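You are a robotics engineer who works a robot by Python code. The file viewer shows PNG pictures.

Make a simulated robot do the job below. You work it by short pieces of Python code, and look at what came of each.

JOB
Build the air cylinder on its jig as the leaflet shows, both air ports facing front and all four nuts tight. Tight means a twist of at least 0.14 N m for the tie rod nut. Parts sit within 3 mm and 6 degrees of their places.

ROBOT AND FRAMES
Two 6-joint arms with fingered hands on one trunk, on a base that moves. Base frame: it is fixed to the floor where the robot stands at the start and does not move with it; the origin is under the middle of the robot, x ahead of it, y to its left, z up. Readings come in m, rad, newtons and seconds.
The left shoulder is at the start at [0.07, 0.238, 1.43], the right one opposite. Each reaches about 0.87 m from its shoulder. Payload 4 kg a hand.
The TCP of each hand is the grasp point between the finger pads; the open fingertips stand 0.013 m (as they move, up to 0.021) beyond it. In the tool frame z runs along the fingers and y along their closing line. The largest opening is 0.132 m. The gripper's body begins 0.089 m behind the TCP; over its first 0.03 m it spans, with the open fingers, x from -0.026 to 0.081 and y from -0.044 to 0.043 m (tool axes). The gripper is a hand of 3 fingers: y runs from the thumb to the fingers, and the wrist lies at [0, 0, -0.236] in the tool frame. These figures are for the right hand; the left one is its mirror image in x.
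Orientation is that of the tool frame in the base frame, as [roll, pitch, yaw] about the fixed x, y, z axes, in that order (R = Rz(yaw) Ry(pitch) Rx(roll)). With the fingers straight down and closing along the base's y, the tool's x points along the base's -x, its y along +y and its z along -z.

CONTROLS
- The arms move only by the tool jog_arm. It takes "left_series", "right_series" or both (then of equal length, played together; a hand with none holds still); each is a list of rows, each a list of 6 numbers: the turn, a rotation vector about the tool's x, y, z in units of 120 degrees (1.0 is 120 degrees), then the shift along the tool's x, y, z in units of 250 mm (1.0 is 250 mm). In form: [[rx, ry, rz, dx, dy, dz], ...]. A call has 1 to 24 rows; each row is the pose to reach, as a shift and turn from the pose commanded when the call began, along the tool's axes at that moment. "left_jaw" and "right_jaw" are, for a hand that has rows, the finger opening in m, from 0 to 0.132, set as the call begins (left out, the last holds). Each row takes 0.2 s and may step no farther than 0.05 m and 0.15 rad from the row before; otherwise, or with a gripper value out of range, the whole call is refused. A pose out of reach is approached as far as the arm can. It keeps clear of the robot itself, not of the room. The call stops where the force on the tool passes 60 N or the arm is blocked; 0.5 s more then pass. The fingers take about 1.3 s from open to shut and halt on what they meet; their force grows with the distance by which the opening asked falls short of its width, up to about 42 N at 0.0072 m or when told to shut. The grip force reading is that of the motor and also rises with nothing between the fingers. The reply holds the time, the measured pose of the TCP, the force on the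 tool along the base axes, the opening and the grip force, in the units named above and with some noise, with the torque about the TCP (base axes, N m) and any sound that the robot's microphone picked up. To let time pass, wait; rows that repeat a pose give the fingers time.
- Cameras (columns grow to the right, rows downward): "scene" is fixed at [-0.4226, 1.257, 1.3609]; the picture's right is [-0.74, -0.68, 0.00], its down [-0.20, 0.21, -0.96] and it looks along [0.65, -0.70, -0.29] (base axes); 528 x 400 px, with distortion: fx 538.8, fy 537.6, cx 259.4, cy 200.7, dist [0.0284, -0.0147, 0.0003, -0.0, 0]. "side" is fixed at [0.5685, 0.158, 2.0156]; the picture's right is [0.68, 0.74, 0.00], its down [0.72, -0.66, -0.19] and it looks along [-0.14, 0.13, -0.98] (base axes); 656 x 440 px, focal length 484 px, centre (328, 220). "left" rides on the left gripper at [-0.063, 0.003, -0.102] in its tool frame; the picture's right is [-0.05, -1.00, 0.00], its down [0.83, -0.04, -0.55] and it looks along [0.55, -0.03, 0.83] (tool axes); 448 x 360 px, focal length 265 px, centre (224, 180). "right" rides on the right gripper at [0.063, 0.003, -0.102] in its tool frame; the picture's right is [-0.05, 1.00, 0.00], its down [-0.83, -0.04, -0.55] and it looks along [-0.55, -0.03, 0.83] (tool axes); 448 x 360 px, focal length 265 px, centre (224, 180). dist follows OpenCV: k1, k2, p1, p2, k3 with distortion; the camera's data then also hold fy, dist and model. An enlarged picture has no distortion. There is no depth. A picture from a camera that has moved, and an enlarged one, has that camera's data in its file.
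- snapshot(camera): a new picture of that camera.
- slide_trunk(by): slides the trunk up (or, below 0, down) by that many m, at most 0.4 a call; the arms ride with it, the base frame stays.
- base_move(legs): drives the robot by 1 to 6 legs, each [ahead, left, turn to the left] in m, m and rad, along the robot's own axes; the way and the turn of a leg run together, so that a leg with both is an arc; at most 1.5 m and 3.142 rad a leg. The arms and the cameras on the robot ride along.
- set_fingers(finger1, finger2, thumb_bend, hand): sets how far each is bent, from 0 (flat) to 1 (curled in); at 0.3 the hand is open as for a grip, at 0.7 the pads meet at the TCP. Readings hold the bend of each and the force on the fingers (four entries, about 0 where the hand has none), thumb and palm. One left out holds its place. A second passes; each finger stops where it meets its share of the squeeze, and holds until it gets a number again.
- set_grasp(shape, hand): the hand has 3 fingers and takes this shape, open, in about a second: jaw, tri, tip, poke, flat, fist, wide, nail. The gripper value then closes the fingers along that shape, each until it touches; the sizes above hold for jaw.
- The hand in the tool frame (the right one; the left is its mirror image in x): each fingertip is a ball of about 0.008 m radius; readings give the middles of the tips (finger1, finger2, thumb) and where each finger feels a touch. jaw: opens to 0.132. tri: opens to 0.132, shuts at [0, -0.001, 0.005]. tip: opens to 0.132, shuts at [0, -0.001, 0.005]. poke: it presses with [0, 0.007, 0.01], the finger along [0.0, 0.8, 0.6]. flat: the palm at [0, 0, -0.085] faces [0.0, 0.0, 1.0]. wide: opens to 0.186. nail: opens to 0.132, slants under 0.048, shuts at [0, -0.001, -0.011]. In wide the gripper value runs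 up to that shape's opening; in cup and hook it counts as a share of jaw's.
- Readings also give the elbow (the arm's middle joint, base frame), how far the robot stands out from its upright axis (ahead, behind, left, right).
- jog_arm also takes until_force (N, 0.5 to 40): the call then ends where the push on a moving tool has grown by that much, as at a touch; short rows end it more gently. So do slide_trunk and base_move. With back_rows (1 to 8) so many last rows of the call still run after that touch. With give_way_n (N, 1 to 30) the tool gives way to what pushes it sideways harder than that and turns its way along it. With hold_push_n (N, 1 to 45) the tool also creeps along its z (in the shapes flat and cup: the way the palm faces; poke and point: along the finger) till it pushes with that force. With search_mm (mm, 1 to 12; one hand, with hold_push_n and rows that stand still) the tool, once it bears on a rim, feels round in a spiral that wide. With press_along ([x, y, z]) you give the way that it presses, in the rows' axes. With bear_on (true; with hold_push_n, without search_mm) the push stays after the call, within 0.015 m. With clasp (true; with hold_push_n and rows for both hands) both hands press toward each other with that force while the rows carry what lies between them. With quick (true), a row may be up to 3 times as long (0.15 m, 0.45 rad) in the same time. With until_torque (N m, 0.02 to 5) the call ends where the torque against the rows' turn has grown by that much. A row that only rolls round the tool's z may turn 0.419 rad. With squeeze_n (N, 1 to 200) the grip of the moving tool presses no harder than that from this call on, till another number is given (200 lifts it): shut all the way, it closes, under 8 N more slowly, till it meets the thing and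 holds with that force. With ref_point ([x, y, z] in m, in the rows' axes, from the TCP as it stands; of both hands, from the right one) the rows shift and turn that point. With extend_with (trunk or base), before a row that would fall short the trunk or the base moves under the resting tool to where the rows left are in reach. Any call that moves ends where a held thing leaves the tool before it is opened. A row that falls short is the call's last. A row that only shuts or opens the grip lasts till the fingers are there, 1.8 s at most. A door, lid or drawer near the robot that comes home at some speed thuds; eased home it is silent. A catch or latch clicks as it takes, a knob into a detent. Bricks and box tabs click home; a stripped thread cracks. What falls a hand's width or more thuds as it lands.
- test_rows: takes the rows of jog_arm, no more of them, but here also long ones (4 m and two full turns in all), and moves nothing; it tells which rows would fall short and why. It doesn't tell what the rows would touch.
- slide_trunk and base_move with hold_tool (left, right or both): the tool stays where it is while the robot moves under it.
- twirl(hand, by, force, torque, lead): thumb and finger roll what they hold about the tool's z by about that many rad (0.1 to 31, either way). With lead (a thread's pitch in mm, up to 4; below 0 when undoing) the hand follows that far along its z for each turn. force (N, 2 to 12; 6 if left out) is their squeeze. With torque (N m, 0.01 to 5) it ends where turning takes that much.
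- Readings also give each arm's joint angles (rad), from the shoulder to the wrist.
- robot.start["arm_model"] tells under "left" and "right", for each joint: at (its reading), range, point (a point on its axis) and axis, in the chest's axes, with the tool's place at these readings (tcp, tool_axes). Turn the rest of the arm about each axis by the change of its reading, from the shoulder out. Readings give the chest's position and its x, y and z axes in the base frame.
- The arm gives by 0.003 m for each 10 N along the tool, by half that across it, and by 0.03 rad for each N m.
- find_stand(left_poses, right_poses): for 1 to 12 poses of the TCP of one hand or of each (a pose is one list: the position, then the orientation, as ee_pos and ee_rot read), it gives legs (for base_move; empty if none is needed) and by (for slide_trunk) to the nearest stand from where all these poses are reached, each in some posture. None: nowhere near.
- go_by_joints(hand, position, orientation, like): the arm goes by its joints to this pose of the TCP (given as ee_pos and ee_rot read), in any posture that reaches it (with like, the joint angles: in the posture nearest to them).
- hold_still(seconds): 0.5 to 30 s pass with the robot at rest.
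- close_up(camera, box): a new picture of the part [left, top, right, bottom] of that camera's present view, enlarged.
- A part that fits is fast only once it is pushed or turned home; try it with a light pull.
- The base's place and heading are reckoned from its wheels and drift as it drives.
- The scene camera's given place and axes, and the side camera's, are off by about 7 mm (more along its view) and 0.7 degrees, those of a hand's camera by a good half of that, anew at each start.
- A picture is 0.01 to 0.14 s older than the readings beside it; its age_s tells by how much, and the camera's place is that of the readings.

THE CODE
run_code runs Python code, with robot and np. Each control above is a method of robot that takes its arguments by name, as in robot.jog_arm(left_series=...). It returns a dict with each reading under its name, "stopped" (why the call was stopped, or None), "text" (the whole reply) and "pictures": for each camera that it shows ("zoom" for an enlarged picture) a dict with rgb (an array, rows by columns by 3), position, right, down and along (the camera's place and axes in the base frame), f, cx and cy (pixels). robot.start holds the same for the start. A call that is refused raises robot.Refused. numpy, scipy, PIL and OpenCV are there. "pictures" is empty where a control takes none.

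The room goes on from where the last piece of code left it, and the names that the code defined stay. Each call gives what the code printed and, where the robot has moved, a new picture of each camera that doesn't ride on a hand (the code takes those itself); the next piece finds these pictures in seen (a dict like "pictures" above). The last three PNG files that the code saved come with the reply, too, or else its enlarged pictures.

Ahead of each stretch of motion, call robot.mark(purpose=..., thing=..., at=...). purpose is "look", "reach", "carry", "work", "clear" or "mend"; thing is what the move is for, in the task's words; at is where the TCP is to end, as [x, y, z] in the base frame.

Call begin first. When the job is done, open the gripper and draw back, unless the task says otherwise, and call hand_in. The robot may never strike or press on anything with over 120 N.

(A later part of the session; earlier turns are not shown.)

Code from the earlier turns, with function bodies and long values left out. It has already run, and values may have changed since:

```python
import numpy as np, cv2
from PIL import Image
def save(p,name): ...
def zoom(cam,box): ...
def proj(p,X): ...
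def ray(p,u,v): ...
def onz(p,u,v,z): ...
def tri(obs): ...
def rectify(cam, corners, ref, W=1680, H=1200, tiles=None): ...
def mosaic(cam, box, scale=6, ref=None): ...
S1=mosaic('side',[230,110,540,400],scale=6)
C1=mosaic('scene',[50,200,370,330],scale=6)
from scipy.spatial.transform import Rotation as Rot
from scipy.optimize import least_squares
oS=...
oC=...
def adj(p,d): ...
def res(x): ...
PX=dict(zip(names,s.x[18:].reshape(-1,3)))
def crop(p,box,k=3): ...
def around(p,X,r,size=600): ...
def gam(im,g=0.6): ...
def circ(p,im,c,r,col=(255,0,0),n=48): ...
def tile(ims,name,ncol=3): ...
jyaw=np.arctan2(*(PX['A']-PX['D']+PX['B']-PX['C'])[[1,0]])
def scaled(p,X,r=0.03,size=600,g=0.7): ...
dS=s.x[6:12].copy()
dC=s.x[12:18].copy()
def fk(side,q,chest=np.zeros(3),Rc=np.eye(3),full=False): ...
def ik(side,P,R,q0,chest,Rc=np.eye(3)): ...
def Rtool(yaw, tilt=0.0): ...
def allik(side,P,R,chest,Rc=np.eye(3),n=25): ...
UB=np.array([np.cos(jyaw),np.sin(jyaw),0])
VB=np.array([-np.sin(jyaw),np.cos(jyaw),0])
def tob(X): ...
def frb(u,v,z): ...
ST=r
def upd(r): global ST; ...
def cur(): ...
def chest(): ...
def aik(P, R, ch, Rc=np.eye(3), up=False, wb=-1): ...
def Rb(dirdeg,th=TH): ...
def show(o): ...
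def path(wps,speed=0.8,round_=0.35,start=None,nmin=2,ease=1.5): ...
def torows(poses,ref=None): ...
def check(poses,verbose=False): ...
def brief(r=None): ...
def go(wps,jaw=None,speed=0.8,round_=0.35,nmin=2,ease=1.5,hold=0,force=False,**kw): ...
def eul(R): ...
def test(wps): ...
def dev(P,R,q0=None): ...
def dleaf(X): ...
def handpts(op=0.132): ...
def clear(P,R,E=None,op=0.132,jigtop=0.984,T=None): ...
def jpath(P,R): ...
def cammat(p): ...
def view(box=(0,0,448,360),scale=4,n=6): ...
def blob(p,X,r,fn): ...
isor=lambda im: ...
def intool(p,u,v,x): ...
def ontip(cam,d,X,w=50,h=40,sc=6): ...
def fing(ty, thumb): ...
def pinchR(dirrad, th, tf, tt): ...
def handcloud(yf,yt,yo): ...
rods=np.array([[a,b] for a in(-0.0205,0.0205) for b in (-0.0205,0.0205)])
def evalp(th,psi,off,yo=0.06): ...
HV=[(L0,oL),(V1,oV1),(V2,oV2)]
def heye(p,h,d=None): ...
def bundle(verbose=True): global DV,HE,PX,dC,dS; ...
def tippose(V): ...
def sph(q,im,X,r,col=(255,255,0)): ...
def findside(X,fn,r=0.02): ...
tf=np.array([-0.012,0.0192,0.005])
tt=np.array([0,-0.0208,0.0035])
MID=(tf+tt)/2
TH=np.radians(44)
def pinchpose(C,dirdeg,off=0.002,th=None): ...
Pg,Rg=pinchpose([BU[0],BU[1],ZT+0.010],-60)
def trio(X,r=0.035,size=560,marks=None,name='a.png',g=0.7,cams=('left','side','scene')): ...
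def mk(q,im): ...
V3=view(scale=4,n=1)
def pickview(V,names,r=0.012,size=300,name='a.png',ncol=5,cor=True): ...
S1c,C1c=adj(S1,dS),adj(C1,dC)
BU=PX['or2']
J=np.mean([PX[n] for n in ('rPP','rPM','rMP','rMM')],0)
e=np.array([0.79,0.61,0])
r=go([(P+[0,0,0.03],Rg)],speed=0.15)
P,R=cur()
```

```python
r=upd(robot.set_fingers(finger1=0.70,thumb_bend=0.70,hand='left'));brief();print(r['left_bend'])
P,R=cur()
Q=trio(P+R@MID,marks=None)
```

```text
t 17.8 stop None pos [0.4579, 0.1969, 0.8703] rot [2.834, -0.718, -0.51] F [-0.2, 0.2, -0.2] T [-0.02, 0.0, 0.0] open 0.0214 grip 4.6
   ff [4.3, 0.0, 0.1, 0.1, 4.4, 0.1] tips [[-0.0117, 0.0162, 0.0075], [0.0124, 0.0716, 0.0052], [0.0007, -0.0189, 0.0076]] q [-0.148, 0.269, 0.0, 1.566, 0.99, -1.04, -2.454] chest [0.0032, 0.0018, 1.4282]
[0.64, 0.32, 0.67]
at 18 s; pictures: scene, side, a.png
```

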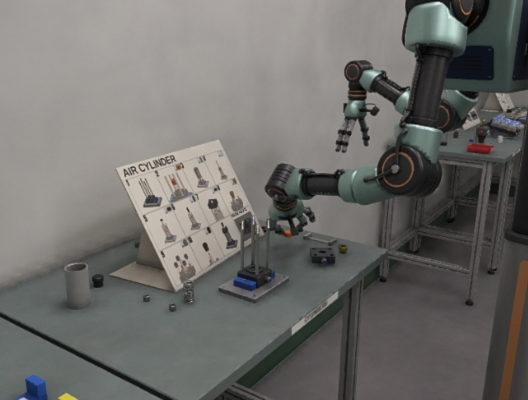

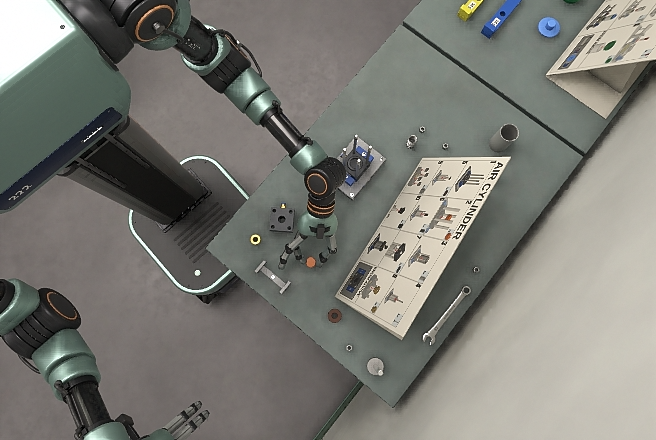

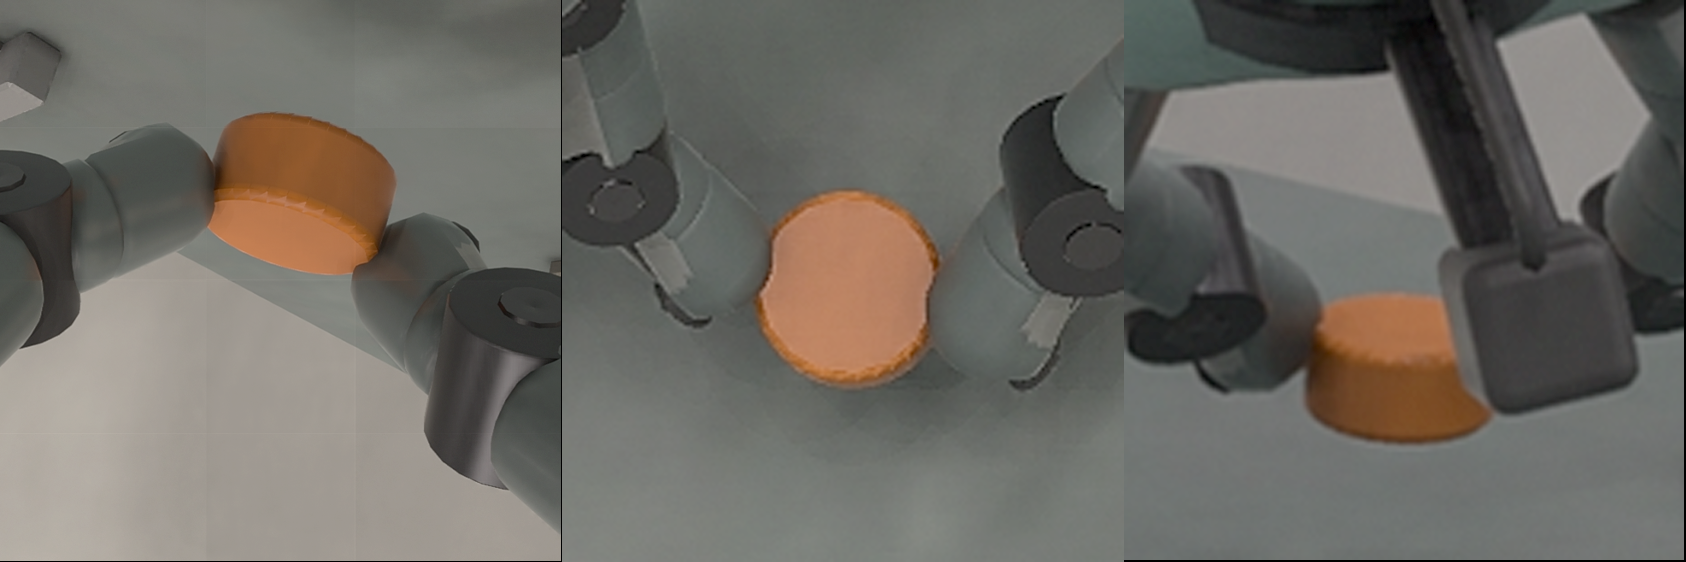

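```python
def bundle(verbose=True,sp=0.0008,sr=0.003):
    global HE,dS,dC,PX,DV,S1c,C1c,J
    names=sorted(set(oS)|set(oC)|set().union(*[set(o) for _,o in HV]))
    obs={n:[(p,*o[n]) for p,o in HV+[(S1,oS),(C1,oC)] if n in o] for n in names}
    names=[n for n in names if len(obs[n])>1]
    X0=np.array([PX[n] if n in PX else tri(obs[n])[0] for n in names]);nv=len(HV);k=18+6*nv
    def res(x):
        r=[];X=dict(zip(names,x[k:].reshape(-1,3)))
        r+=list(x[:3]/0.003)+list(x[3:6]/0.005)
        for i,(p,o) in enumerate(((S1,oS),(C1,oC))):
            d=x[6+6*i:12+6*i];q=adj(p,d);r+=list(d[:3]/0.007)+list(d[3:]/0.012)
            ns=[n for n in o if n in X];r+=list((proj(q,np.array([X[n] for n in ns]))-np.array([o[n] for n in ns])).ravel())
        for i,(p,o) in enumerate(HV):
            d=x[18+6*i:24+6*i];q=heye(p,x[:6],d);w=p.get('w',1);r+=list(d[:3]/sp*w)+list(d[3:]/sr*w)
            ns=[n for n in o if n in X];r+=list((proj(q,np.array([X[n] for n in ns]))-np.array([o[n] for n in ns])).ravel()/1.2)
        for g in (['A','B','C','D'],['rPP','rPM','rMP','rMM'],['h1','h2','h3','h4','hc'],['nut1','nut2','nut3','nut4'],['E','F']):
            zz=np.array([X[n][2] for n in g]); r+=list((zz-zz.mean())/0.0003)
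        r.append((X['or2'][2]-0.011-ZTOUCH)/0.0007)
        return np.array(r)
    s=least_squares(res,np.r_[np.zeros(k),X0.ravel()],loss='soft_l1',x_scale=0.001)
    HE=s.x[:6];dS=s.x[6:12];dC=s.x[12:18];DV=s.x[18:k].reshape(-1,6);PX=dict(zip(names,s.x[k:].reshape(-1,3)))
    cov=np.linalg.inv(s.jac.T@s.jac)
    S1c,C1c=adj(S1,dS),adj(C1,dC);J=np.mean([PX[n] for n in ('rPP','rPM','rMP','rMM')],0)
    print('cost',round(s.cost,1),'HE',HE.round(4),'sd',np.sqrt(np.diag(cov))[:6].round(4),'J',J.round(4));print(DV.round(4))
    if verbose:
        for n in names: print(n,PX[n].round(4),end='; ')
    for i,(p,o) in enumerate(HV):
        q=heye(p,HE,DV[i]);bad={n:(proj(q,PX[n])-o[n]).round(1).tolist() for n in o if n in PX and np.abs(proj(q,PX[n])-o[n]).max()>2}
        if bad: print(i,bad)
ZTOUCH=0.8222;V3['w']=0.5
bundle(False);ZT=PX['or2'][2]-0.011;print(ZT)
def cylpts(C,a,r,h,n=40):
    a=a/np.linalg.norm(a);b=np.cross(a,[1,0,0.]);b/=np.linalg.norm(b);c=np.cross(a,b);t=np.linspace(0,2*np.pi,n,endpoint=False)[:,None]
    ring=np.cos(t)*b+np.sin(t)*c
    return np.r_[C+(r-0.0008)*ring,C+r*ring-0.0008*a,C+r*ring-(h-0.0008)*a,C+(r-0.0008)*ring-h*a]
def fitbump(Qs,C0):
    cs=[]
    for q in Qs:
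        im=q['rgb'].astype(float);m=((im[...,0]>1.35*im[...,1])&(im[...,0]>1.8*im[...,2])&(im[...,0]>45)).astype(np.uint8)
        m=cv2.morphologyEx(m,cv2.MORPH_OPEN,np.ones((5,5)))
        c=max(cv2.findContours(m,cv2.RETR_EXTERNAL,cv2.CHAIN_APPROX_NONE)[0],key=len)[::6,0].astype(float);cs.append(c)
    def res(x):
        r=[]
        for i,(q,c) in enumerate(zip(Qs,cs)):
            off=x[5+2*i:7+2*i]
            uv=proj(q,cylpts(x[:3],np.array([x[3],x[4],1]),0.012,0.011))+off*8000
            from scipy.spatial import ConvexHull
            eq=ConvexHull(uv).equations;r+=list((c@eq[:,:2].T+eq[:,2]).max(1)/1.5);r+=list(off/0.001)
        return np.array(r)
    s=least_squares(res,np.r_[C0,0,0,np.zeros(2*len(Qs))],x_scale=[1e-3]*3+[.05]*2+[1e-3]*2*len(Qs),loss='soft_l1')
    s=least_squares(res,s.x,x_scale=[1e-3]*3+[.05]*2+[1e-3]*2*len(Qs),loss='cauchy');return s.x
P,R=cur();Q=trio(P+R@MID,r=0.035)
x=fitbump(Q,P+R@MID);print(x.round(4),np.degrees(x[3:5]))
CB=R.T@(x[:3]-P);AB=R.T@np.array([x[3],x[4],1]);AB/=np.linalg.norm(AB);print(CB,AB)
H2=ontip('side',dS,P-0.04*R[:,2],36,36)
q=crop(H2,[0,0,432,432],2.5);im=gam(q['rgb'],0.7).copy()
for sx,sy,ty,th in ((0.012,1,0.0716,0),(-0.012,1,0.0162,0),(0,-1,0.0189,1)):
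    for k,(y,z) in enumerate(fing(ty,th)):
        u,v=proj(q,P+R@np.array([sx+(0.0115 if k in(1,2) else 0),sy*y,z]));cv2.circle(im,(int(u),int(v)),3,(255,0,0),-1)
Image.fromarray(im).save('b.png');QH=q
```

```text
cost 15.8 HE [-0.002   0.      0.0037 -0.0025  0.0015  0.0004] sd [0.0009 0.0011 0.0013 0.0026 0.0032 0.0029] J [0.3462 0.4435 0.9815]
[[ 0.      0.     -0.0002  0.0001 -0.     -0.001 ]
 [ 0.0009 -0.0003 -0.0002  0.      0.0003 -0.0003]
 [-0.0008  0.0007  0.0003 -0.     -0.0003  0.0017]
 [-0.0002 -0.0021  0.0004 -0.0026 -0.0016  0.002 ]]
0.8221655723184679
[ 4.560e-01  1.957e-01  8.535e-01 -2.090e-02  5.000e-04 -5.000e-04
  7.000e-03  1.000e-04 -3.800e-03 -3.000e-04 -7.800e-03] [-1.19832063  0.03149385]
[-0.01182251 -0.00176856  0.01198978] [ 0.64378991  0.24092948 -0.72628337]
at 18 s; pictures: a.png, b.png
```

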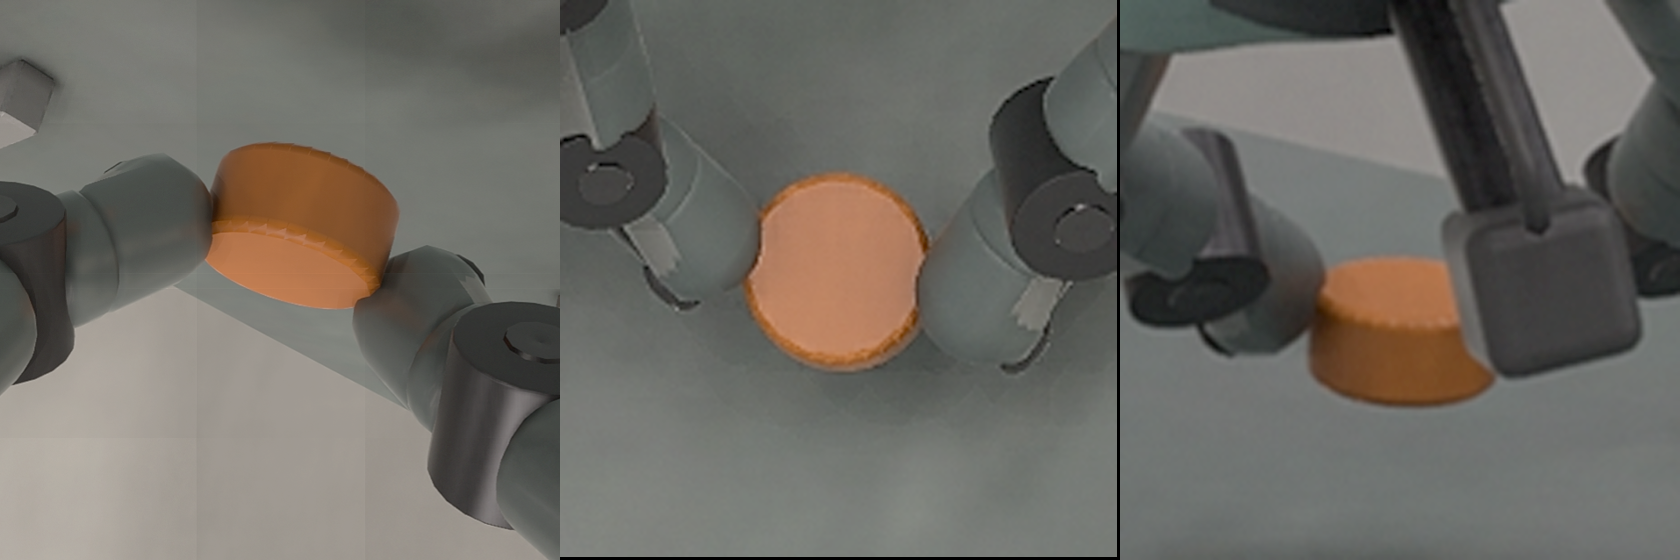

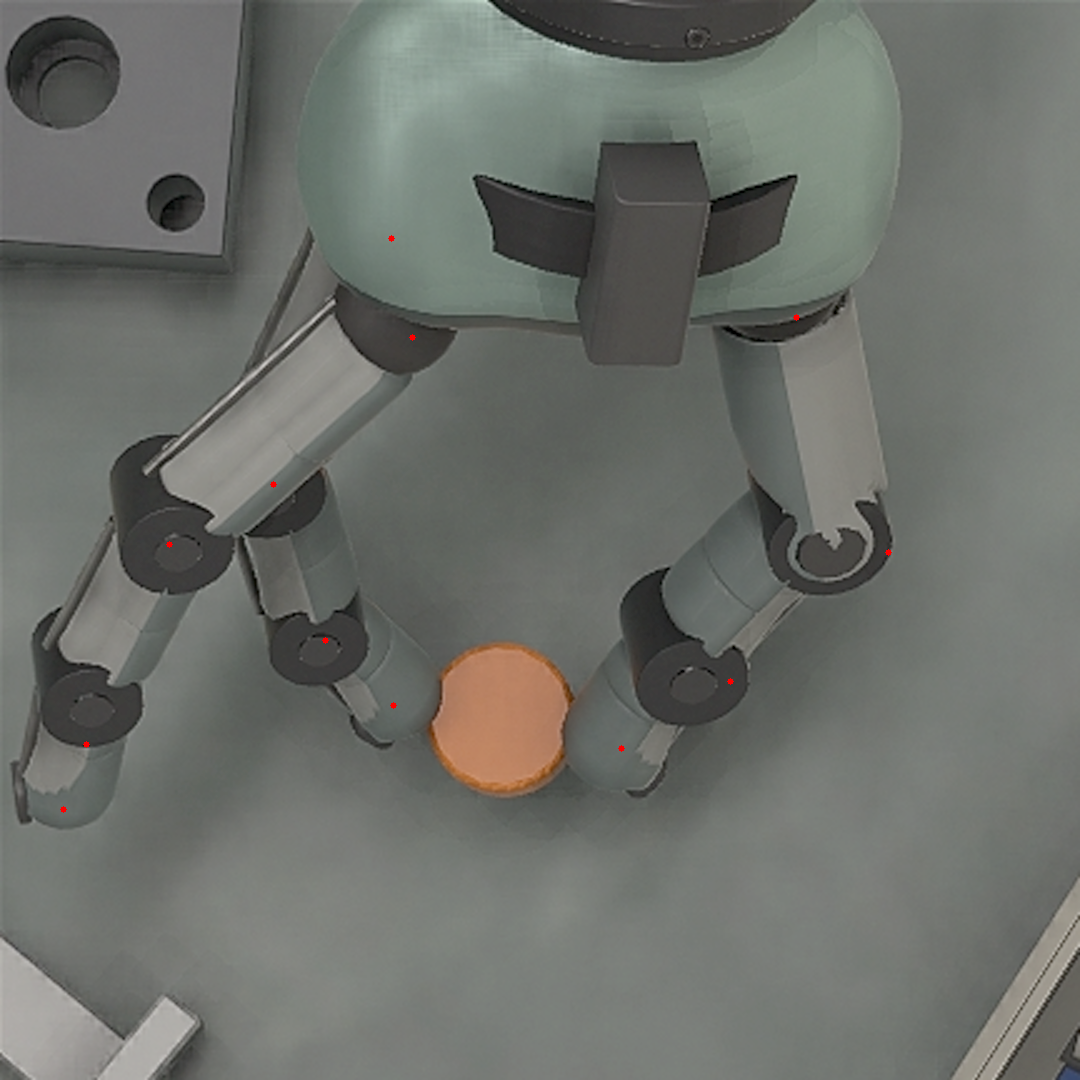

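```python
V4=view(scale=2,n=1);V4c=heye(V4,HE);Image.fromarray(gam(V4['rgb'],0.7)).save('a.png')
for n,uv,x in (('f1 dist',(320,650),-0.012+0.0115),('f2 dist',(91,709),0.012+0.0115),('f2 mid',(178,552),0.012+0.0125),('th dist',(693,685),0.0125),('th mid',(829,552),0.0135),('th base',(785,315),0.0),('f2 base',(395,320),0.012),('f2 tip',(68,785),0.012),('f1 tip',(392,698),-0.012),('th tip',(620,738),0.0)):
    print(n,intool(QH,*uv,x).round(4))
for q in Q:
    im=q['rgb'].astype(float);print(im[280,280],im[330,280],im[200,280])
```

```text
f1 dist [-0.0005  0.0321 -0.017 ]
f2 dist [ 0.0235  0.0715 -0.0262]
f2 mid [ 0.0245  0.0615 -0.0585]
th dist [ 0.0125 -0.025  -0.0211]
th mid [ 0.0135 -0.0423 -0.0494]
th base [ 0.     -0.0321 -0.0855]
f2 base [ 0.012   0.0311 -0.0934]
f2 tip [ 0.012   0.0714 -0.0001]
f1 tip [-0.012   0.0167  0.0034]
th tip [ 0.     -0.0184  0.0013]
[166.  89.  48.] [96. 97. 91.] [105.  52.  19.]
[164.  99.  66.] [170. 101.  67.] [160.  97.  66.]
[148.  81.  45.] [101.  49.  16.] [85. 89. 85.]
at 18 s; pictures: a.png
```

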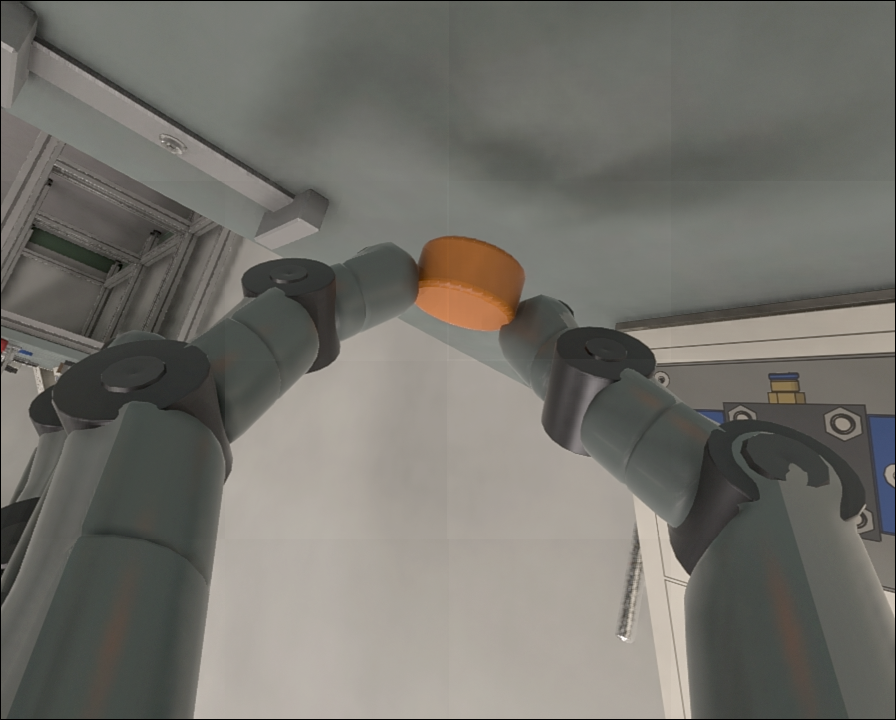

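```python
for n,uv,x in (('f1 dist',(288,271),-0.0235),('f1 mid',(134,372),-0.0245),('th dist',(605,348),-0.0125),('th mid',(786,458),-0.0135)):
    print(n,intool(V4c,*uv,x).round(4))
from scipy.spatial import ConvexHull
def fitbump(Qs,C0):
    cs=[]
    for q in Qs:
        im=q['rgb'].astype(float);m=((im[...,0]>1.35*im[...,1])&(im[...,0]>1.8*im[...,2])&(im[...,0]>45)).astype(np.uint8)
        m=cv2.morphologyEx(m,cv2.MORPH_OPEN,np.ones((5,5)))
        c=max(cv2.findContours(m,cv2.RETR_EXTERNAL,cv2.CHAIN_APPROX_NONE)[0],key=len)[::6,0].astype(float);cs.append(c)
    def res(x):
        r=[]
        for i,(q,c) in enumerate(zip(Qs,cs)):
            off=x[5+2*i:7+2*i]
            uv=proj(q,cylpts(x[:3],np.array([x[3],x[4],1]),0.012,0.011))+off*8000
            eq=ConvexHull(uv).equations;r+=list((c@eq[:,:2].T+eq[:,2]).max(1)/1.5);r+=list(off/0.003)*50
        return np.array(r)
    sc=[1e-3]*3+[.05]*2+[1e-3]*2*len(Qs)
    s=least_squares(res,np.r_[C0,0,0,np.zeros(2*len(Qs))],x_scale=sc,loss='soft_l1')
    s=least_squares(res,s.x,x_scale=sc,loss='cauchy');return s.x
x=fitbump(Q,P+R@MID);print(x.round(4).tolist(),np.degrees(x[3:5]))
CB=R.T@(x[:3]-P);AB=R.T@np.array([x[3],x[4],1]);AB/=np.linalg.norm(AB);print(CB,AB)
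CH=[(-0.012,[[0.031,-0.092],[0.0435,-0.051],[0.0315,-0.0165],[0.0162,0.0065]],[0.0105,0.009,0.0084]),
    (0.0,[[-0.032,-0.0855],[-0.0425,-0.049],[-0.0255,-0.020],[-0.0187,0.006]],[0.0115,0.010,0.0092]),
    (0.012,[[0.031,-0.092],[0.0615,-0.058],[0.0715,-0.025],[0.0716,0.005]],[0.0105,0.009,0.0084])]
H=[]
for k,(sx,jn,rr) in enumerate(CH):
    jn=np.array(jn)
    for i in range(3):
        for t in np.linspace(0,1,12): H.append([sx,*(jn[i]+(jn[i+1]-jn[i])*t),rr[i],k])
for z in (-0.088,-0.1,-0.12,-0.138):
    for y in np.linspace(-0.044,0.044,23): H.append([0.027,y,z,0,3])
H=np.array(H)
def Rplace(psi,dth,roll):
    a=jyaw+np.radians(90+psi);R0=pinchR(a,TH,tf,tt);f=np.array([np.cos(a),np.sin(a),0]);l=np.array([-f[1],f[0],0])
    return Rot.from_rotvec(f*np.radians(roll)).as_matrix()@Rot.from_rotvec(-l*np.radians(dth)).as_matrix()@R0
CC=CB-0.008*AB
def evalq(psi,dth,roll,ou,ov):
    R=Rplace(psi,dth,roll);X=(H[:,:3]-CC)@R.T+ou*UB+ov*VB
    X=np.c_[X@UB,X@VB,X[:,2]]
    d=np.linalg.norm(X[:,None,:2]-rods[None],axis=2).min(1)
    d=np.hypot(np.maximum(d-0.004,0),np.maximum(X[:,2]-0.115,0))-H[:,3]
    return np.array([d[H[:,4]==k].min() for k in range(4)])
for dth in (0,-3,-6,-9):
  for ov in (0,0.002,0.004):
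    best=max((evalq(p,dth,ro,ou,ov).min(),p,ro,ou) for p in range(-20,21,2) for ro in (-4,0,4) for ou in (-0.001,0,0.001))
    Rr=Rplace(best[1],dth,best[2]);print(dth,ov,best[1:],(1000*evalq(best[1],dth,best[2],best[3],ov)).round(1),'tilt',np.degrees(np.arccos((Rr@AB)[2])).round(1))
```

```text
f1 dist [-0.0235  0.0295 -0.0149]
f1 mid [-0.0245  0.0395 -0.0468]
th dist [-0.0125 -0.0266 -0.0174]
th mid [-0.0135 -0.0443 -0.0454]
[0.4547, 0.198, 0.862, -0.0234, 0.0038, 0.0003, 0.0002, -0.0004, -0.0005, -0.0, -0.0007] [-1.34183089  0.2183598 ]
[-0.00797844 -0.00070019  0.00404211] [ 0.640905    0.24011973 -0.72909759]
0 0 (-12, 4, 0.001) [-2.3 -2.3 10.8 12.8] tilt 5.2
0 0.002 (-12, 4, 0.001) [-1.4 -1.3  9.2 10.8] tilt 5.2
0 0.004 (-4, -4, 0.001) [-1.1 -1.4 -1.3  4.5] tilt 3.0
-3 0 (-12, 4, 0.001) [-1.4 -1.5  7.5  7.9] tilt 5.5
-3 0.002 (-8, 0, 0.001) [-0.6 -0.9  1.2  3.8] tilt 2.4
-3 0.004 (-4, 0, 0.001) [ 2.1 -1.7 -0.5  0.4] tilt 2.4
-6 0 (-12, 4, 0.001) [-0.5 -0.7  4.   3. ] tilt 7.2
-6 0.002 (-6, 4, -0.001) [ 1.4 -1.   0.7  0. ] tilt 7.2
-6 0.004 (-2, 4, -0.001) [ 2.5 -1.8 -0.9  0. ] tilt 7.2
-9 0 (-10, 4, 0) [ 0.5 -0.2 -0.4  0. ] tilt 9.6
-9 0.002 (-8, 4, 0.001) [ 3.2 -1.4 -1.7  0. ] tilt 9.6
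-9 0.004 (-8, 4, 0.001) [ 3.7 -3.3 -3.3  0. ] tilt 9.6
at 18 s; pictures: none, as the robot has not moved
```

```python
from scipy.optimize import minimize
def obj(v):
    c=evalq(v[0],v[1],v[2],v[3]/1000,v[4]/1000)*1000
    tl=np.degrees(np.arccos((Rplace(*v[:3])@AB)[2]))
    return -min(c[0],c[1],c[2]-1,c[3]-1.5)+2*max(0,tl-7)+2*max(0,np.hypot(v[3],v[4])-0.8)
o=minimize(obj,[-12,-6,2,0.5,0],method='Nelder-Mead',options=dict(xatol=0.02,fatol=0.005,initial_simplex=np.array([-12,-6,2,0.5,0])+np.r_[np.zeros((1,5)),np.diag([3,2,2,0.5,0.5])]));VP=o.x
print(VP.round(2),(evalq(*VP[:3],VP[3]/1000,VP[4]/1000)*1000).round(1))
RP=Rplace(*VP[:3]);OFF=(VP[3]*UB+VP[4]*VB)/1000
Ptop=np.r_[J[:2],0.998]+OFF-RP@CB
wps=[pinchpose([0.435,0.225,0.945],-32),pinchpose([0.405,0.30,1.005],8),pinchpose([0.372,0.385,1.018],45),(Ptop+[0,0,0.012],RP),(Ptop,RP)]
ps=path(wps,0.7);print(len(ps),check(ps,True));print(np.min([clear(P_,R_,aik(P_,R_,*chest())[1],op=0.06,jigtop=0.982) for P_,R_ in ps[:-3]],0).round(3))
print(robot.test_rows(left_series=torows(ps[1::2]))['text'])
```

```text
[-9.52 -6.01  2.33  0.39  0.61] [-0.4 -0.4  1.   1.1]
[[-0.16  0.27  0.    1.59  0.97 -1.02 -2.41]
 [-0.22  0.28  0.    1.7   0.92 -0.98 -2.26]
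 [-0.28  0.29  0.    1.8   0.84 -0.94 -2.11]
 [-0.33  0.3   0.    1.9   0.75 -0.91 -1.95]
 [-0.38  0.3   0.    1.99  0.64 -0.9  -1.78]
 [-0.42  0.3   0.    2.06  0.54 -0.89 -1.63]
 [-0.45  0.3   0.    2.11  0.44 -0.89 -1.48]
 [-0.48  0.3   0.    2.16  0.33 -0.89 -1.34]
 [-0.5   0.29  0.    2.2   0.23 -0.91 -1.21]
 [-0.52  0.27  0.    2.24  0.13 -0.94 -1.09]
 [-0.53  0.25  0.    2.28  0.04 -0.98 -0.99]
 [-0.53  0.23  0.    2.31 -0.05 -1.02 -0.89]
 [-0.53  0.2   0.    2.33 -0.13 -1.07 -0.81]
 [-0.53  0.19  0.    2.34 -0.2  -1.11 -0.72]
 [-0.53  0.17  0.    2.35 -0.26 -1.15 -0.64]
 [-0.52  0.16  0.    2.35 -0.32 -1.2  -0.56]
 [-0.51  0.16  0.    2.35 -0.38 -1.26 -0.48]
 [-0.49  0.16  0.    2.34 -0.42 -1.32 -0.4 ]
 [-0.46  0.17  0.    2.33 -0.45 -1.39 -0.32]
 [-0.43  0.19  0.    2.32 -0.47 -1.46 -0.25]
 [-0.4   0.2   0.    2.3  -0.47 -1.54 -0.18]
 [-0.36  0.22  0.    2.27 -0.47 -1.63 -0.11]
 [-0.32  0.25  0.    2.24 -0.45 -1.71 -0.04]
 [-0.28  0.29  0.    2.21 -0.42 -1.79  0.04]
 [-0.24  0.33  0.    2.18 -0.37 -1.86  0.12]
 [-0.22  0.35  0.    2.13 -0.34 -1.9   0.19]
 [-0.22  0.35  0.    2.11 -0.34 -1.89  0.21]]
  qmin [-0.53  0.16  0.    1.59 -0.47 -1.9  -2.41] qmax [-0.16  0.35  0.    2.35  0.97 -0.89  0.21]
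27 True
[0.059 0.017 0.344 0.031]
every row is in reach
left fingertips at the last pose, as now bent (base frame): [[0.363, 0.443, 1.002], [0.411, 0.47, 1.027], [0.326, 0.447, 1.003]]
at 18 s; pictures: scene, side
```

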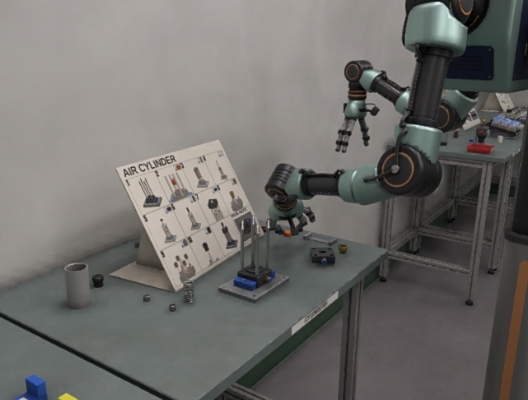

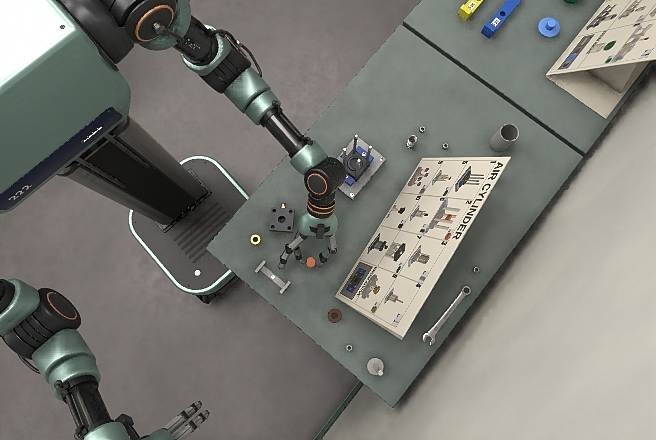

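```python
wps[-1]=(Ptop+[0,0,0.005],RP);wps[-2]=(Ptop+[0,0,0.016],RP)
robot.mark(purpose='carry',thing='orange bumper',at=list(map(float,Ptop+[0,0,-0.124])))
r=go(wps,speed=0.9,hold=2)
P,R=cur();print('err',(Ptop+[0,0,0.005]-P).round(4),Rot.from_matrix(RP@R.T).as_rotvec().round(4))
def mk2(q,im):
    P,R=cur();circ(q,im,P+R@CB,0.012,(0,255,0))
    for n in ('rPP','rPM','rMP','rMM'): circ(q,im,PX[n],0.003,(255,0,0),12)
Q=trio(P+R@CB-[0,0,0.008],r=0.05,size=600,marks=mk2)
```

```text
t 22.5 stop None pos [0.3431, 0.4475, 1.0109] rot [2.934, -0.639, 1.881] F [0.5, -0.9, 0.3] T [0.0, 0.0, 0.0] open 0.0211 grip 4.3
   ff [4.0, 0.0, 0.1, 0.0, 4.3, 0.1] tips [[-0.0117, 0.0162, 0.0075], [0.0124, 0.0716, 0.0052], [0.0007, -0.0189, 0.0076]] q [-0.223, 0.361, 0.0, 2.138, -0.335, -1.915, 0.209] chest [0.0028, 0.0018, 1.4282]
   >> left joints allow a turn about the tool's z of: [3.142, -2.793]
err [0.002  0.0004 0.0001] [-0.0048 -0.0004 -0.002 ]
at 23 s; pictures: scene, side, a.png
```

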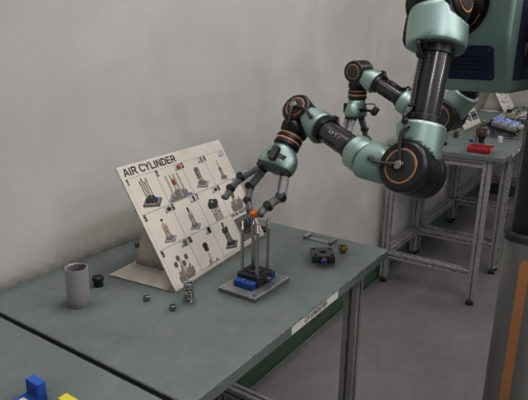

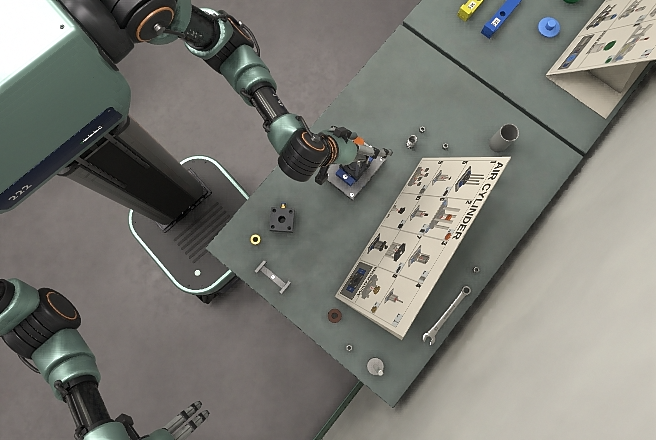

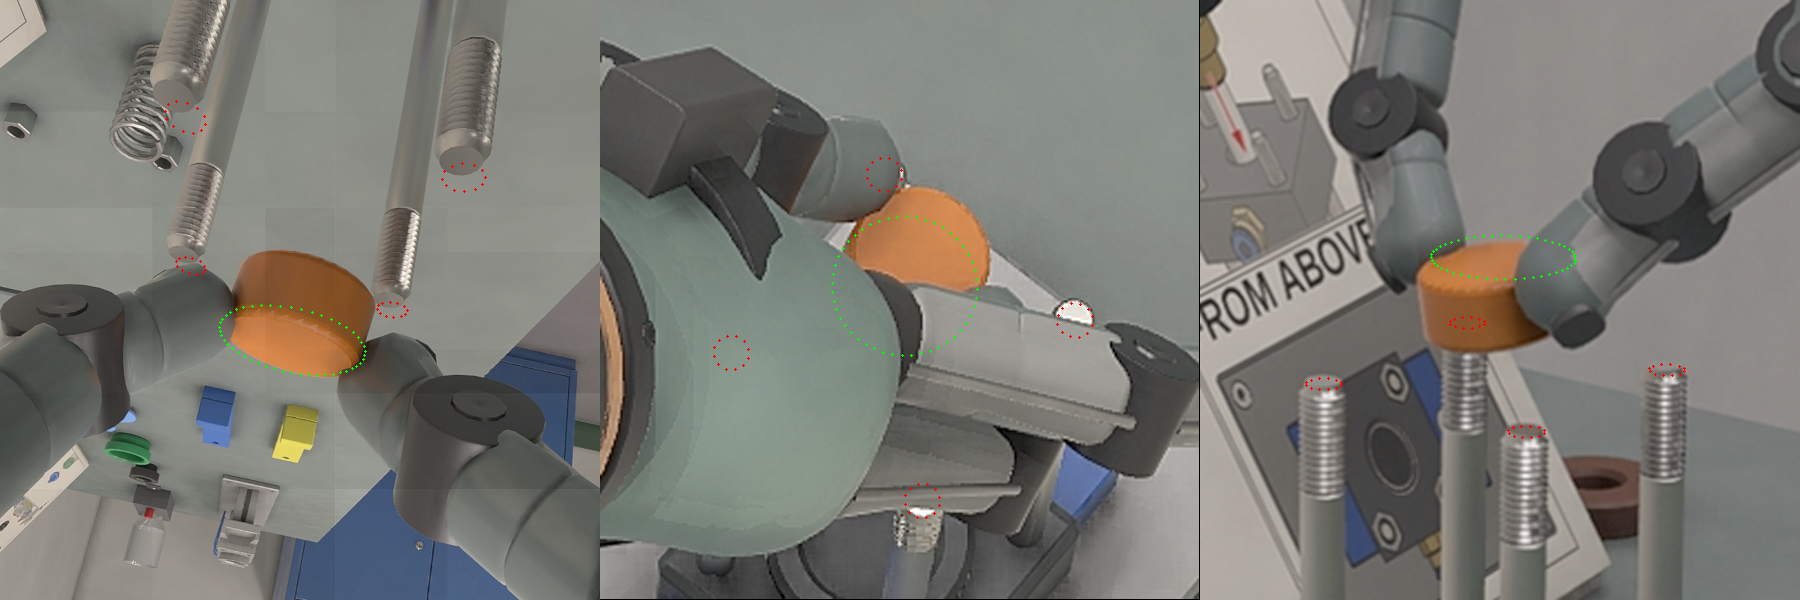

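```python
V5=view(scale=4,n=1);Image.fromarray(gam(V5['rgb'],0.8)).save('b.png')
x=fitbump(Q,P+R@CB);print(x.round(4).tolist(),np.degrees(x[3:5]), (x[:3]-J).round(4))
```

```text
[0.3433, 0.4479, 1.002, 0.0553, 0.0509, -0.0003, -0.0005, 0.0002, -0.0014, 0.0, -0.0005] [3.17021994 2.91673112] [-0.0029  0.0044  0.0206]
at 23 s; pictures: b.png
```

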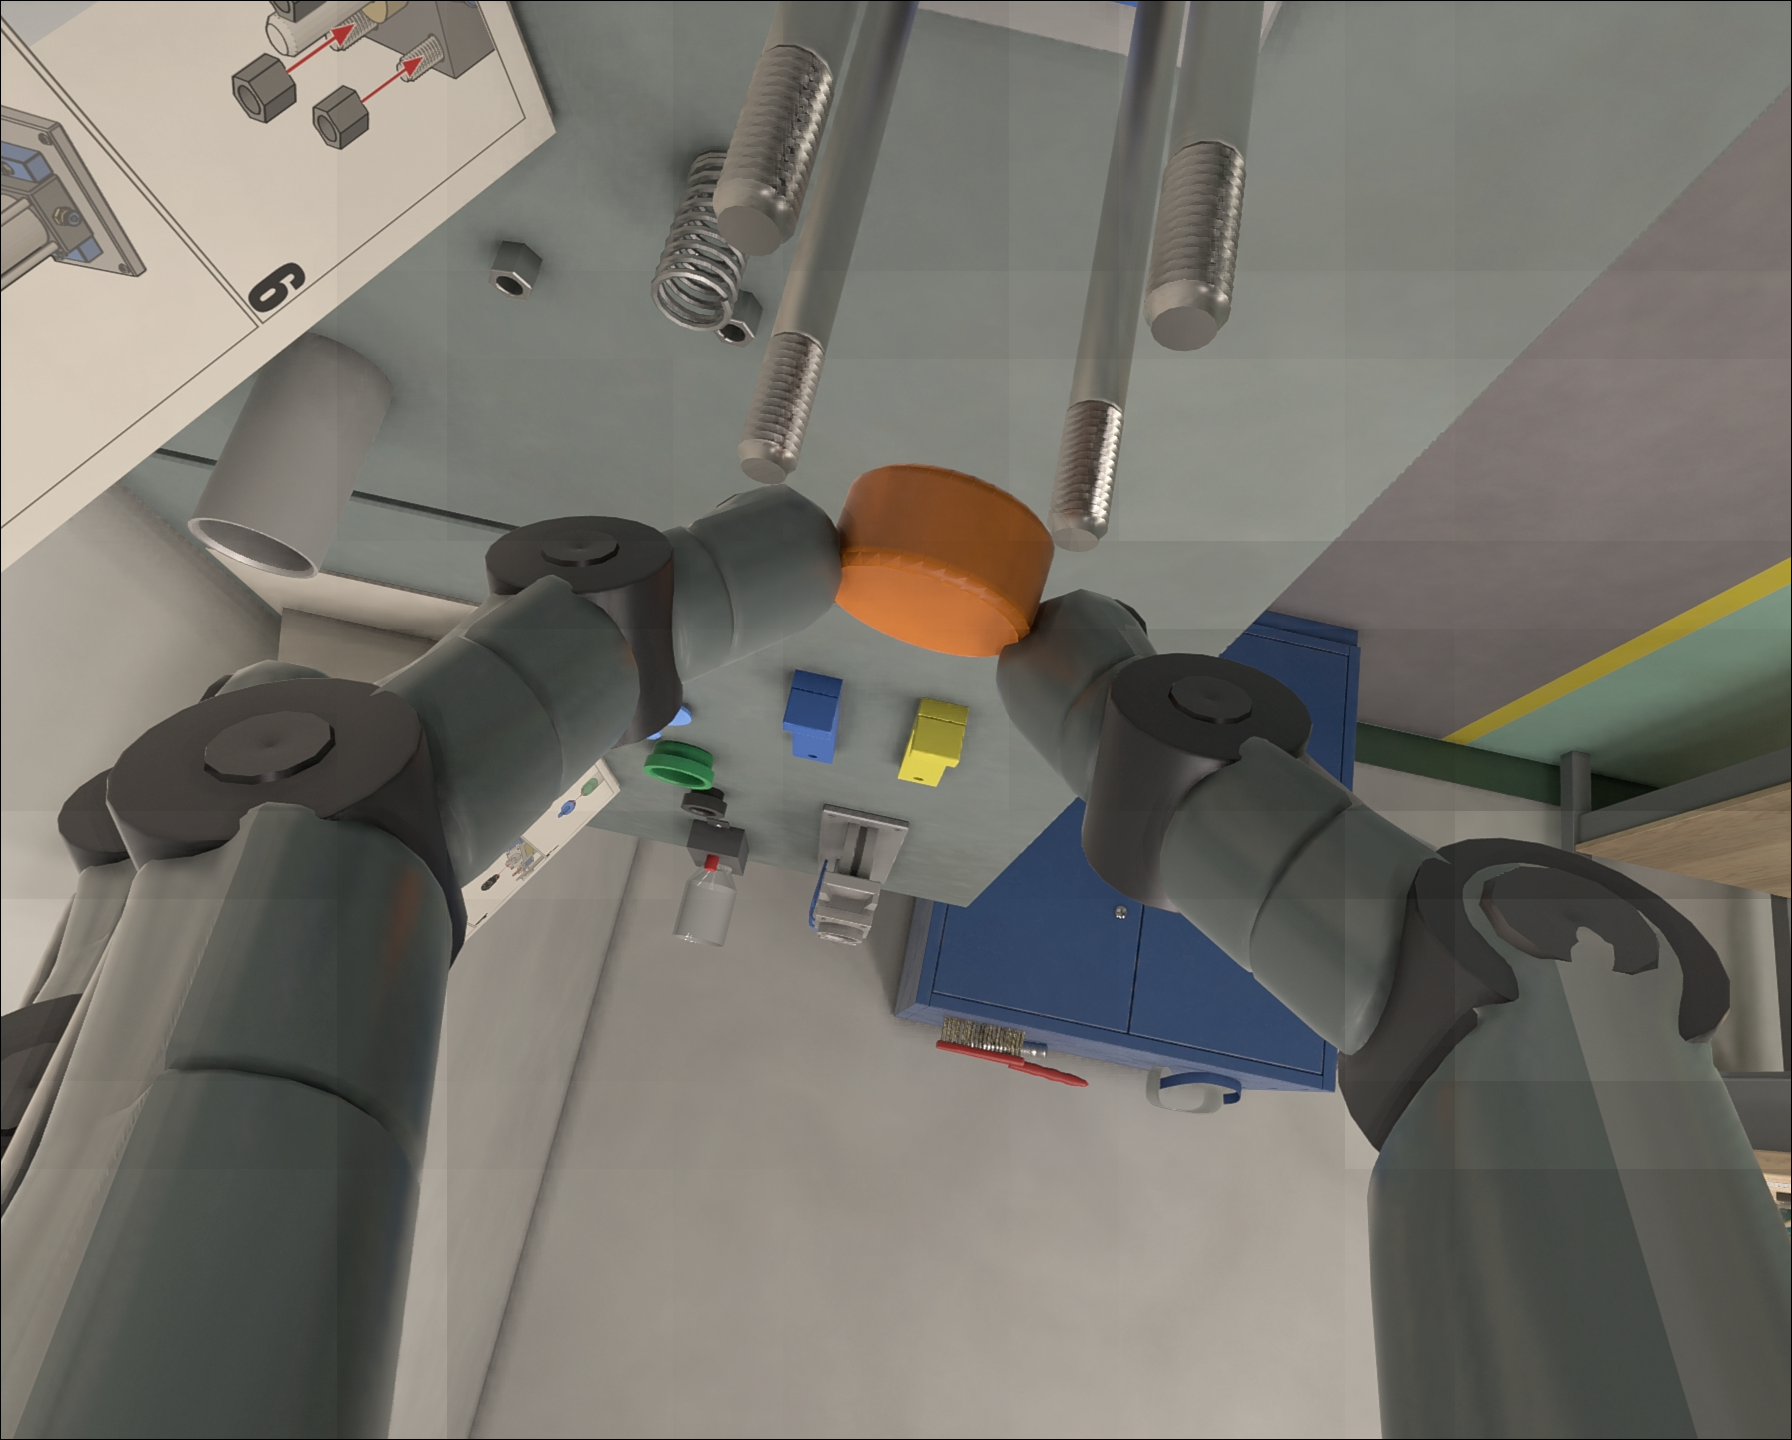

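```python
oV5=dict(rPM=(748,231),rMM=(1184,327),rPP=(764,471),rMP=(1077,540),nut2=(510,285),nut1=(734,333),spring=(692,300),BL=(556,132),tube=(254,547));HV.append((V5,oV5))
bundle(False)
V5c=heye(V5,HE,DV[-1])
def fit3(Vc,C0):
    Qs=[around(Vc,C0,0.035,560),around(ontip('side',dS,C0,20,20),C0,0.035,560),around(ontip('scene',dC,C0,20,20),C0,0.035,560)]
    return fitbump(Qs,C0)
x=fit3(V5c,x[:3]);print(x.round(4).tolist(),np.degrees(x[3:5]),(x[:3]-J).round(4))
print('rods',[(PX[n]-J).round(4).tolist() for n in ('rPP','rPM','rMP','rMM')], 'plate centre',(np.mean([PX[n] for n in 'ABCD'],0)-J).round(4))
a=np.array([x[3],x[4],1]);print('bottom centre offset',(x[:3]-0.008*a-J).round(4))
P,R=cur();CB2=R.T@(x[:3]-P);print(CB,CB2)
```

```text
cost 21.3 HE [-0.0016 -0.0001  0.0058 -0.0024  0.003  -0.0013] sd [0.0007 0.001  0.001  0.0023 0.003  0.0024] J [0.3471 0.4425 0.9808]
[[ 0.0009 -0.0002 -0.0002 -0.0003 -0.0016 -0.0011]
 [ 0.0006 -0.0006 -0.0002 -0.0003  0.0006 -0.0008]
 [-0.0012  0.0004  0.0005 -0.0001 -0.0005  0.0017]
 [-0.0004 -0.0015  0.0008 -0.0028 -0.0025  0.0022]
 [-0.0004  0.0008  0.0001  0.0013 -0.0003  0.0011]]
[0.3435, 0.448, 1.0019, 0.0662, 0.0807, 0.0, 0.0001, -0.0, -0.0005, -0.0003, -0.0005] [3.79406698 4.62580718] [-0.0035  0.0055  0.021 ]
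rods [[0.0173, 0.0233, 0.0001], [0.0233, -0.0172, 0.0001], [-0.0233, 0.0172, 0.0001], [-0.0173, -0.0232, -0.0002]] plate centre [ 0.0002  0.0003 -0.1456]
bottom centre offset [-0.0041  0.0048  0.013 ]
[-0.00797844 -0.00070019  0.00404211] [-0.00516026 -0.00097963  0.00739184]
at 23 s; pictures: 517_zoom.png, 520_zoom.png
```

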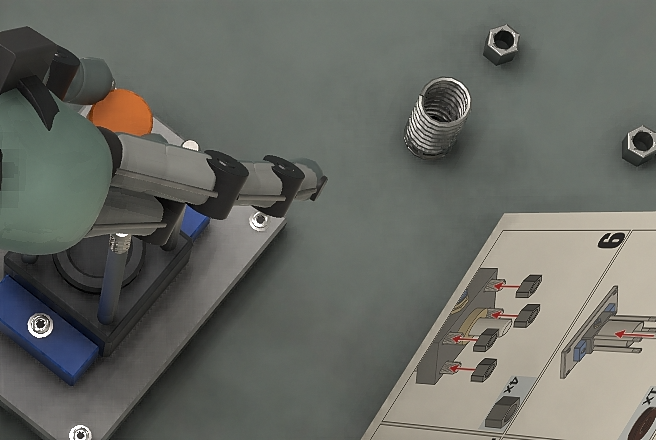

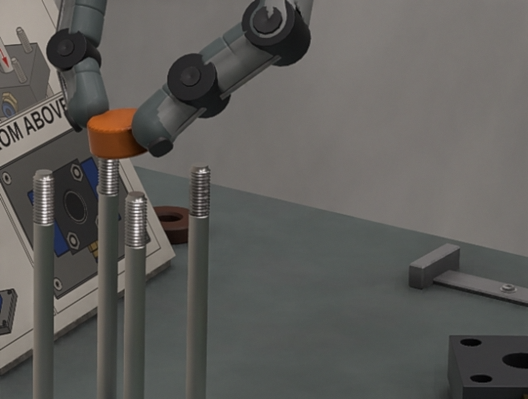

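```python
V5h=heye(V5,HE)
jj={}
for n,uv,x_ in (('f1 dist',(579,546),-0.0235),('f1 mid',(268,742),-0.0245),('th dist',(1211,696),-0.0125),('th mid',(1572,916),-0.0135)):
    jj[n]=intool(V5h,*uv,x_);print(n,jj[n].round(4))
# bumper in tool frame as seen by the hand camera alone
Mc=cammat(V5c);Mh=cammat(V5h);Cb=V5h['position']+Mh@Mc.T@(x[:3]-V5c['position']);CB=R.T@(Cb-P);AB=R.T@Mh@Mc.T@a/np.linalg.norm(a);print(CB,AB)
CC=CB-0.008*AB
CH=[(-0.012,[[0.031,-0.089],jj['f1 mid'][1:],jj['f1 dist'][1:],[0.0162,0.0075]],[0.0105,0.009,0.0084]),
    (0.0,[[-0.032,-0.083],jj['th mid'][1:],jj['th dist'][1:],[-0.0189,0.0076]],[0.0115,0.010,0.0092]),
    (0.012,[[0.031,-0.089],[0.0615,-0.055],[0.0715,-0.022],[0.0716,0.005]],[0.0105,0.009,0.0084])]
H=[]
for k,(sx,jn,rr) in enumerate(CH):
    jn=np.array(jn)
    for i in range(3):
        for t in np.linspace(0,1,12): H.append([sx,*(jn[i]+(jn[i+1]-jn[i])*t),rr[i],k])
for z in (-0.088,-0.1,-0.12,-0.138):
    for y in np.linspace(-0.044,0.044,23): H.append([0.027,y,z,0,3])
H=np.array(H)
print((evalq(*VP[:3],VP[3]/1000,VP[4]/1000)*1000).round(1))
o=minimize(obj,VP,method='Nelder-Mead',options=dict(xatol=0.02,fatol=0.005,initial_simplex=VP+np.r_[np.zeros((1,5)),np.diag([3,2,2,0.5,0.5])]));VP2=o.x
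print(VP2.round(2),(evalq(*VP2[:3],VP2[3]/1000,VP2[4]/1000)*1000).round(1))
for ov in (0,1,2,3):
    print(ov,[(evalq(*VP2[:3],ou/1000,ov/1000)*1000).round(1).tolist() for ou in (-1,0,1)])
```

```text
f1 dist [-0.0235  0.0281 -0.0187]
f1 mid [-0.0245  0.0379 -0.0478]
th dist [-0.0125 -0.0247 -0.019 ]
th mid [-0.0135 -0.0415 -0.0457]
[-0.00590963 -0.00076862  0.00693479] [ 0.63916318  0.24351817 -0.72949937]
[-5.5 -3.   2.6  4.4]
[-5.69 -7.47  1.25  0.2   0.78] [-3.9 -3.9 -0.9  0.1]
0 [[-5.3, -3.6, -1.0, 0.3], [-4.4, -4.3, -0.4, 0.6], [-3.4, -5.0, 0.2, 0.7]]
1 [[-4.8, -2.9, -1.8, 0.0], [-4.0, -3.6, -1.2, 0.0], [-3.1, -4.3, -0.6, 0.0]]
2 [[-4.5, -2.2, -2.6, 0.0], [-3.5, -2.9, -2.0, 0.0], [-2.6, -3.5, -1.5, 0.0]]
3 [[-4.0, -1.4, -3.3, 0.0], [-3.1, -2.1, -2.8, 0.0], [-2.2, -2.8, -2.3, 0.0]]
at 23 s; pictures: none, as the robot has not moved
```

```python
P4,R4,_=tippose(V4)
def intool4(u,v,x_):
    o=R4.T@(QH['position']-P4);d=R4.T@ray(QH,u,v);return o+d*(x_-o[0])/d[0]
sh=CB-intool4(501,717,CB[0]);print(sh)
for n,uv,x_ in (('f1 dist',(320,650),-0.012+0.0105),('f1 mid',(272,492),-0.012+0.0115),('f2 dist',(91,709),0.012+0.0105),('f2 mid',(178,552),0.012+0.0115),('th dist',(693,685),0.0115),('th mid',(829,552),0.0125),('th base',(785,315),0.0),('f2 base',(395,320),0.012)):
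    jj[n]=intool4(*uv,x_)+sh;print(n,jj[n].round(4))
CH=[(-0.012,[jj['f2 base'][1:],jj['f1 mid'][1:],jj['f1 dist'][1:],[0.0162,0.0075]],[0.0105,0.009,0.0084]),
    (0.0,[jj['th base'][1:],jj['th mid'][1:],jj['th dist'][1:],[-0.0189,0.0076]],[0.0115,0.010,0.0092]),
    (0.012,[jj['f2 base'][1:],jj['f2 mid'][1:],jj['f2 dist'][1:],[0.0716,0.005]],[0.0105,0.009,0.0084])]
H=[]
for k,(sx,jn,rr) in enumerate(CH):
    jn=np.array(jn)
    for i in range(3):
        for t in np.linspace(0,1,12): H.append([sx,*(jn[i]+(jn[i+1]-jn[i])*t),rr[i],k])
for z in (-0.088,-0.1,-0.12,-0.138):
    for y in np.linspace(-0.044,0.044,23): H.append([0.027,y,z,0,3])
H=np.array(H)
print((evalq(*VP[:3],VP[3]/1000,VP[4]/1000)*1000).round(1))
o=minimize(obj,VP,method='Nelder-Mead',options=dict(xatol=0.02,fatol=0.005,initial_simplex=VP+np.r_[np.zeros((1,5)),np.diag([3,2,2,0.5,0.5])]));VP2=o.x
print(VP2.round(2),(evalq(*VP2[:3],VP2[3]/1000,VP2[4]/1000)*1000).round(1))
for ov in (0,1,2,3):
    print(ov,[(evalq(*VP2[:3],ou/1000,ov/1000)*1000).round(1).tolist() for ou in (-1,0,1)])
```

```text
[-3.46944695e-17 -7.65487147e-04  4.89689921e-03]
f1 dist [-0.0015  0.0311 -0.0112]
f1 mid [-0.0005  0.0425 -0.0443]
f2 dist [ 0.0225  0.0705 -0.0204]
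f2 mid [ 0.0235  0.0606 -0.0527]
th dist [ 0.0115 -0.0261 -0.0153]
th mid [ 0.0125 -0.0434 -0.0437]
th base [-0.     -0.0328 -0.0806]
f2 base [ 0.012   0.0303 -0.0885]
[-0.2 -0.8  1.8  4.4]
[-10.08  -6.82   2.49   0.33   0.72] [-0.2 -0.2  0.9  3. ]
0 [[-1.7, 0.1, 0.8, 3.5], [-0.8, -0.5, 1.3, 3.8], [0.1, -1.2, 1.8, 3.6]]
1 [[-1.4, 0.9, -0.0, 2.6], [-0.4, 0.2, 0.5, 2.8], [0.5, -0.4, 1.0, 2.6]]
2 [[-1.0, 0.2, -0.9, 1.6], [-0.0, 0.4, -0.4, 1.9], [0.9, 0.3, 0.2, 1.6]]
3 [[-0.6, -0.8, -1.8, 0.6], [0.3, -0.6, -1.2, 0.9], [1.3, -0.4, -0.6, 0.6]]
at 23 s; pictures: none, as the robot has not moved
```

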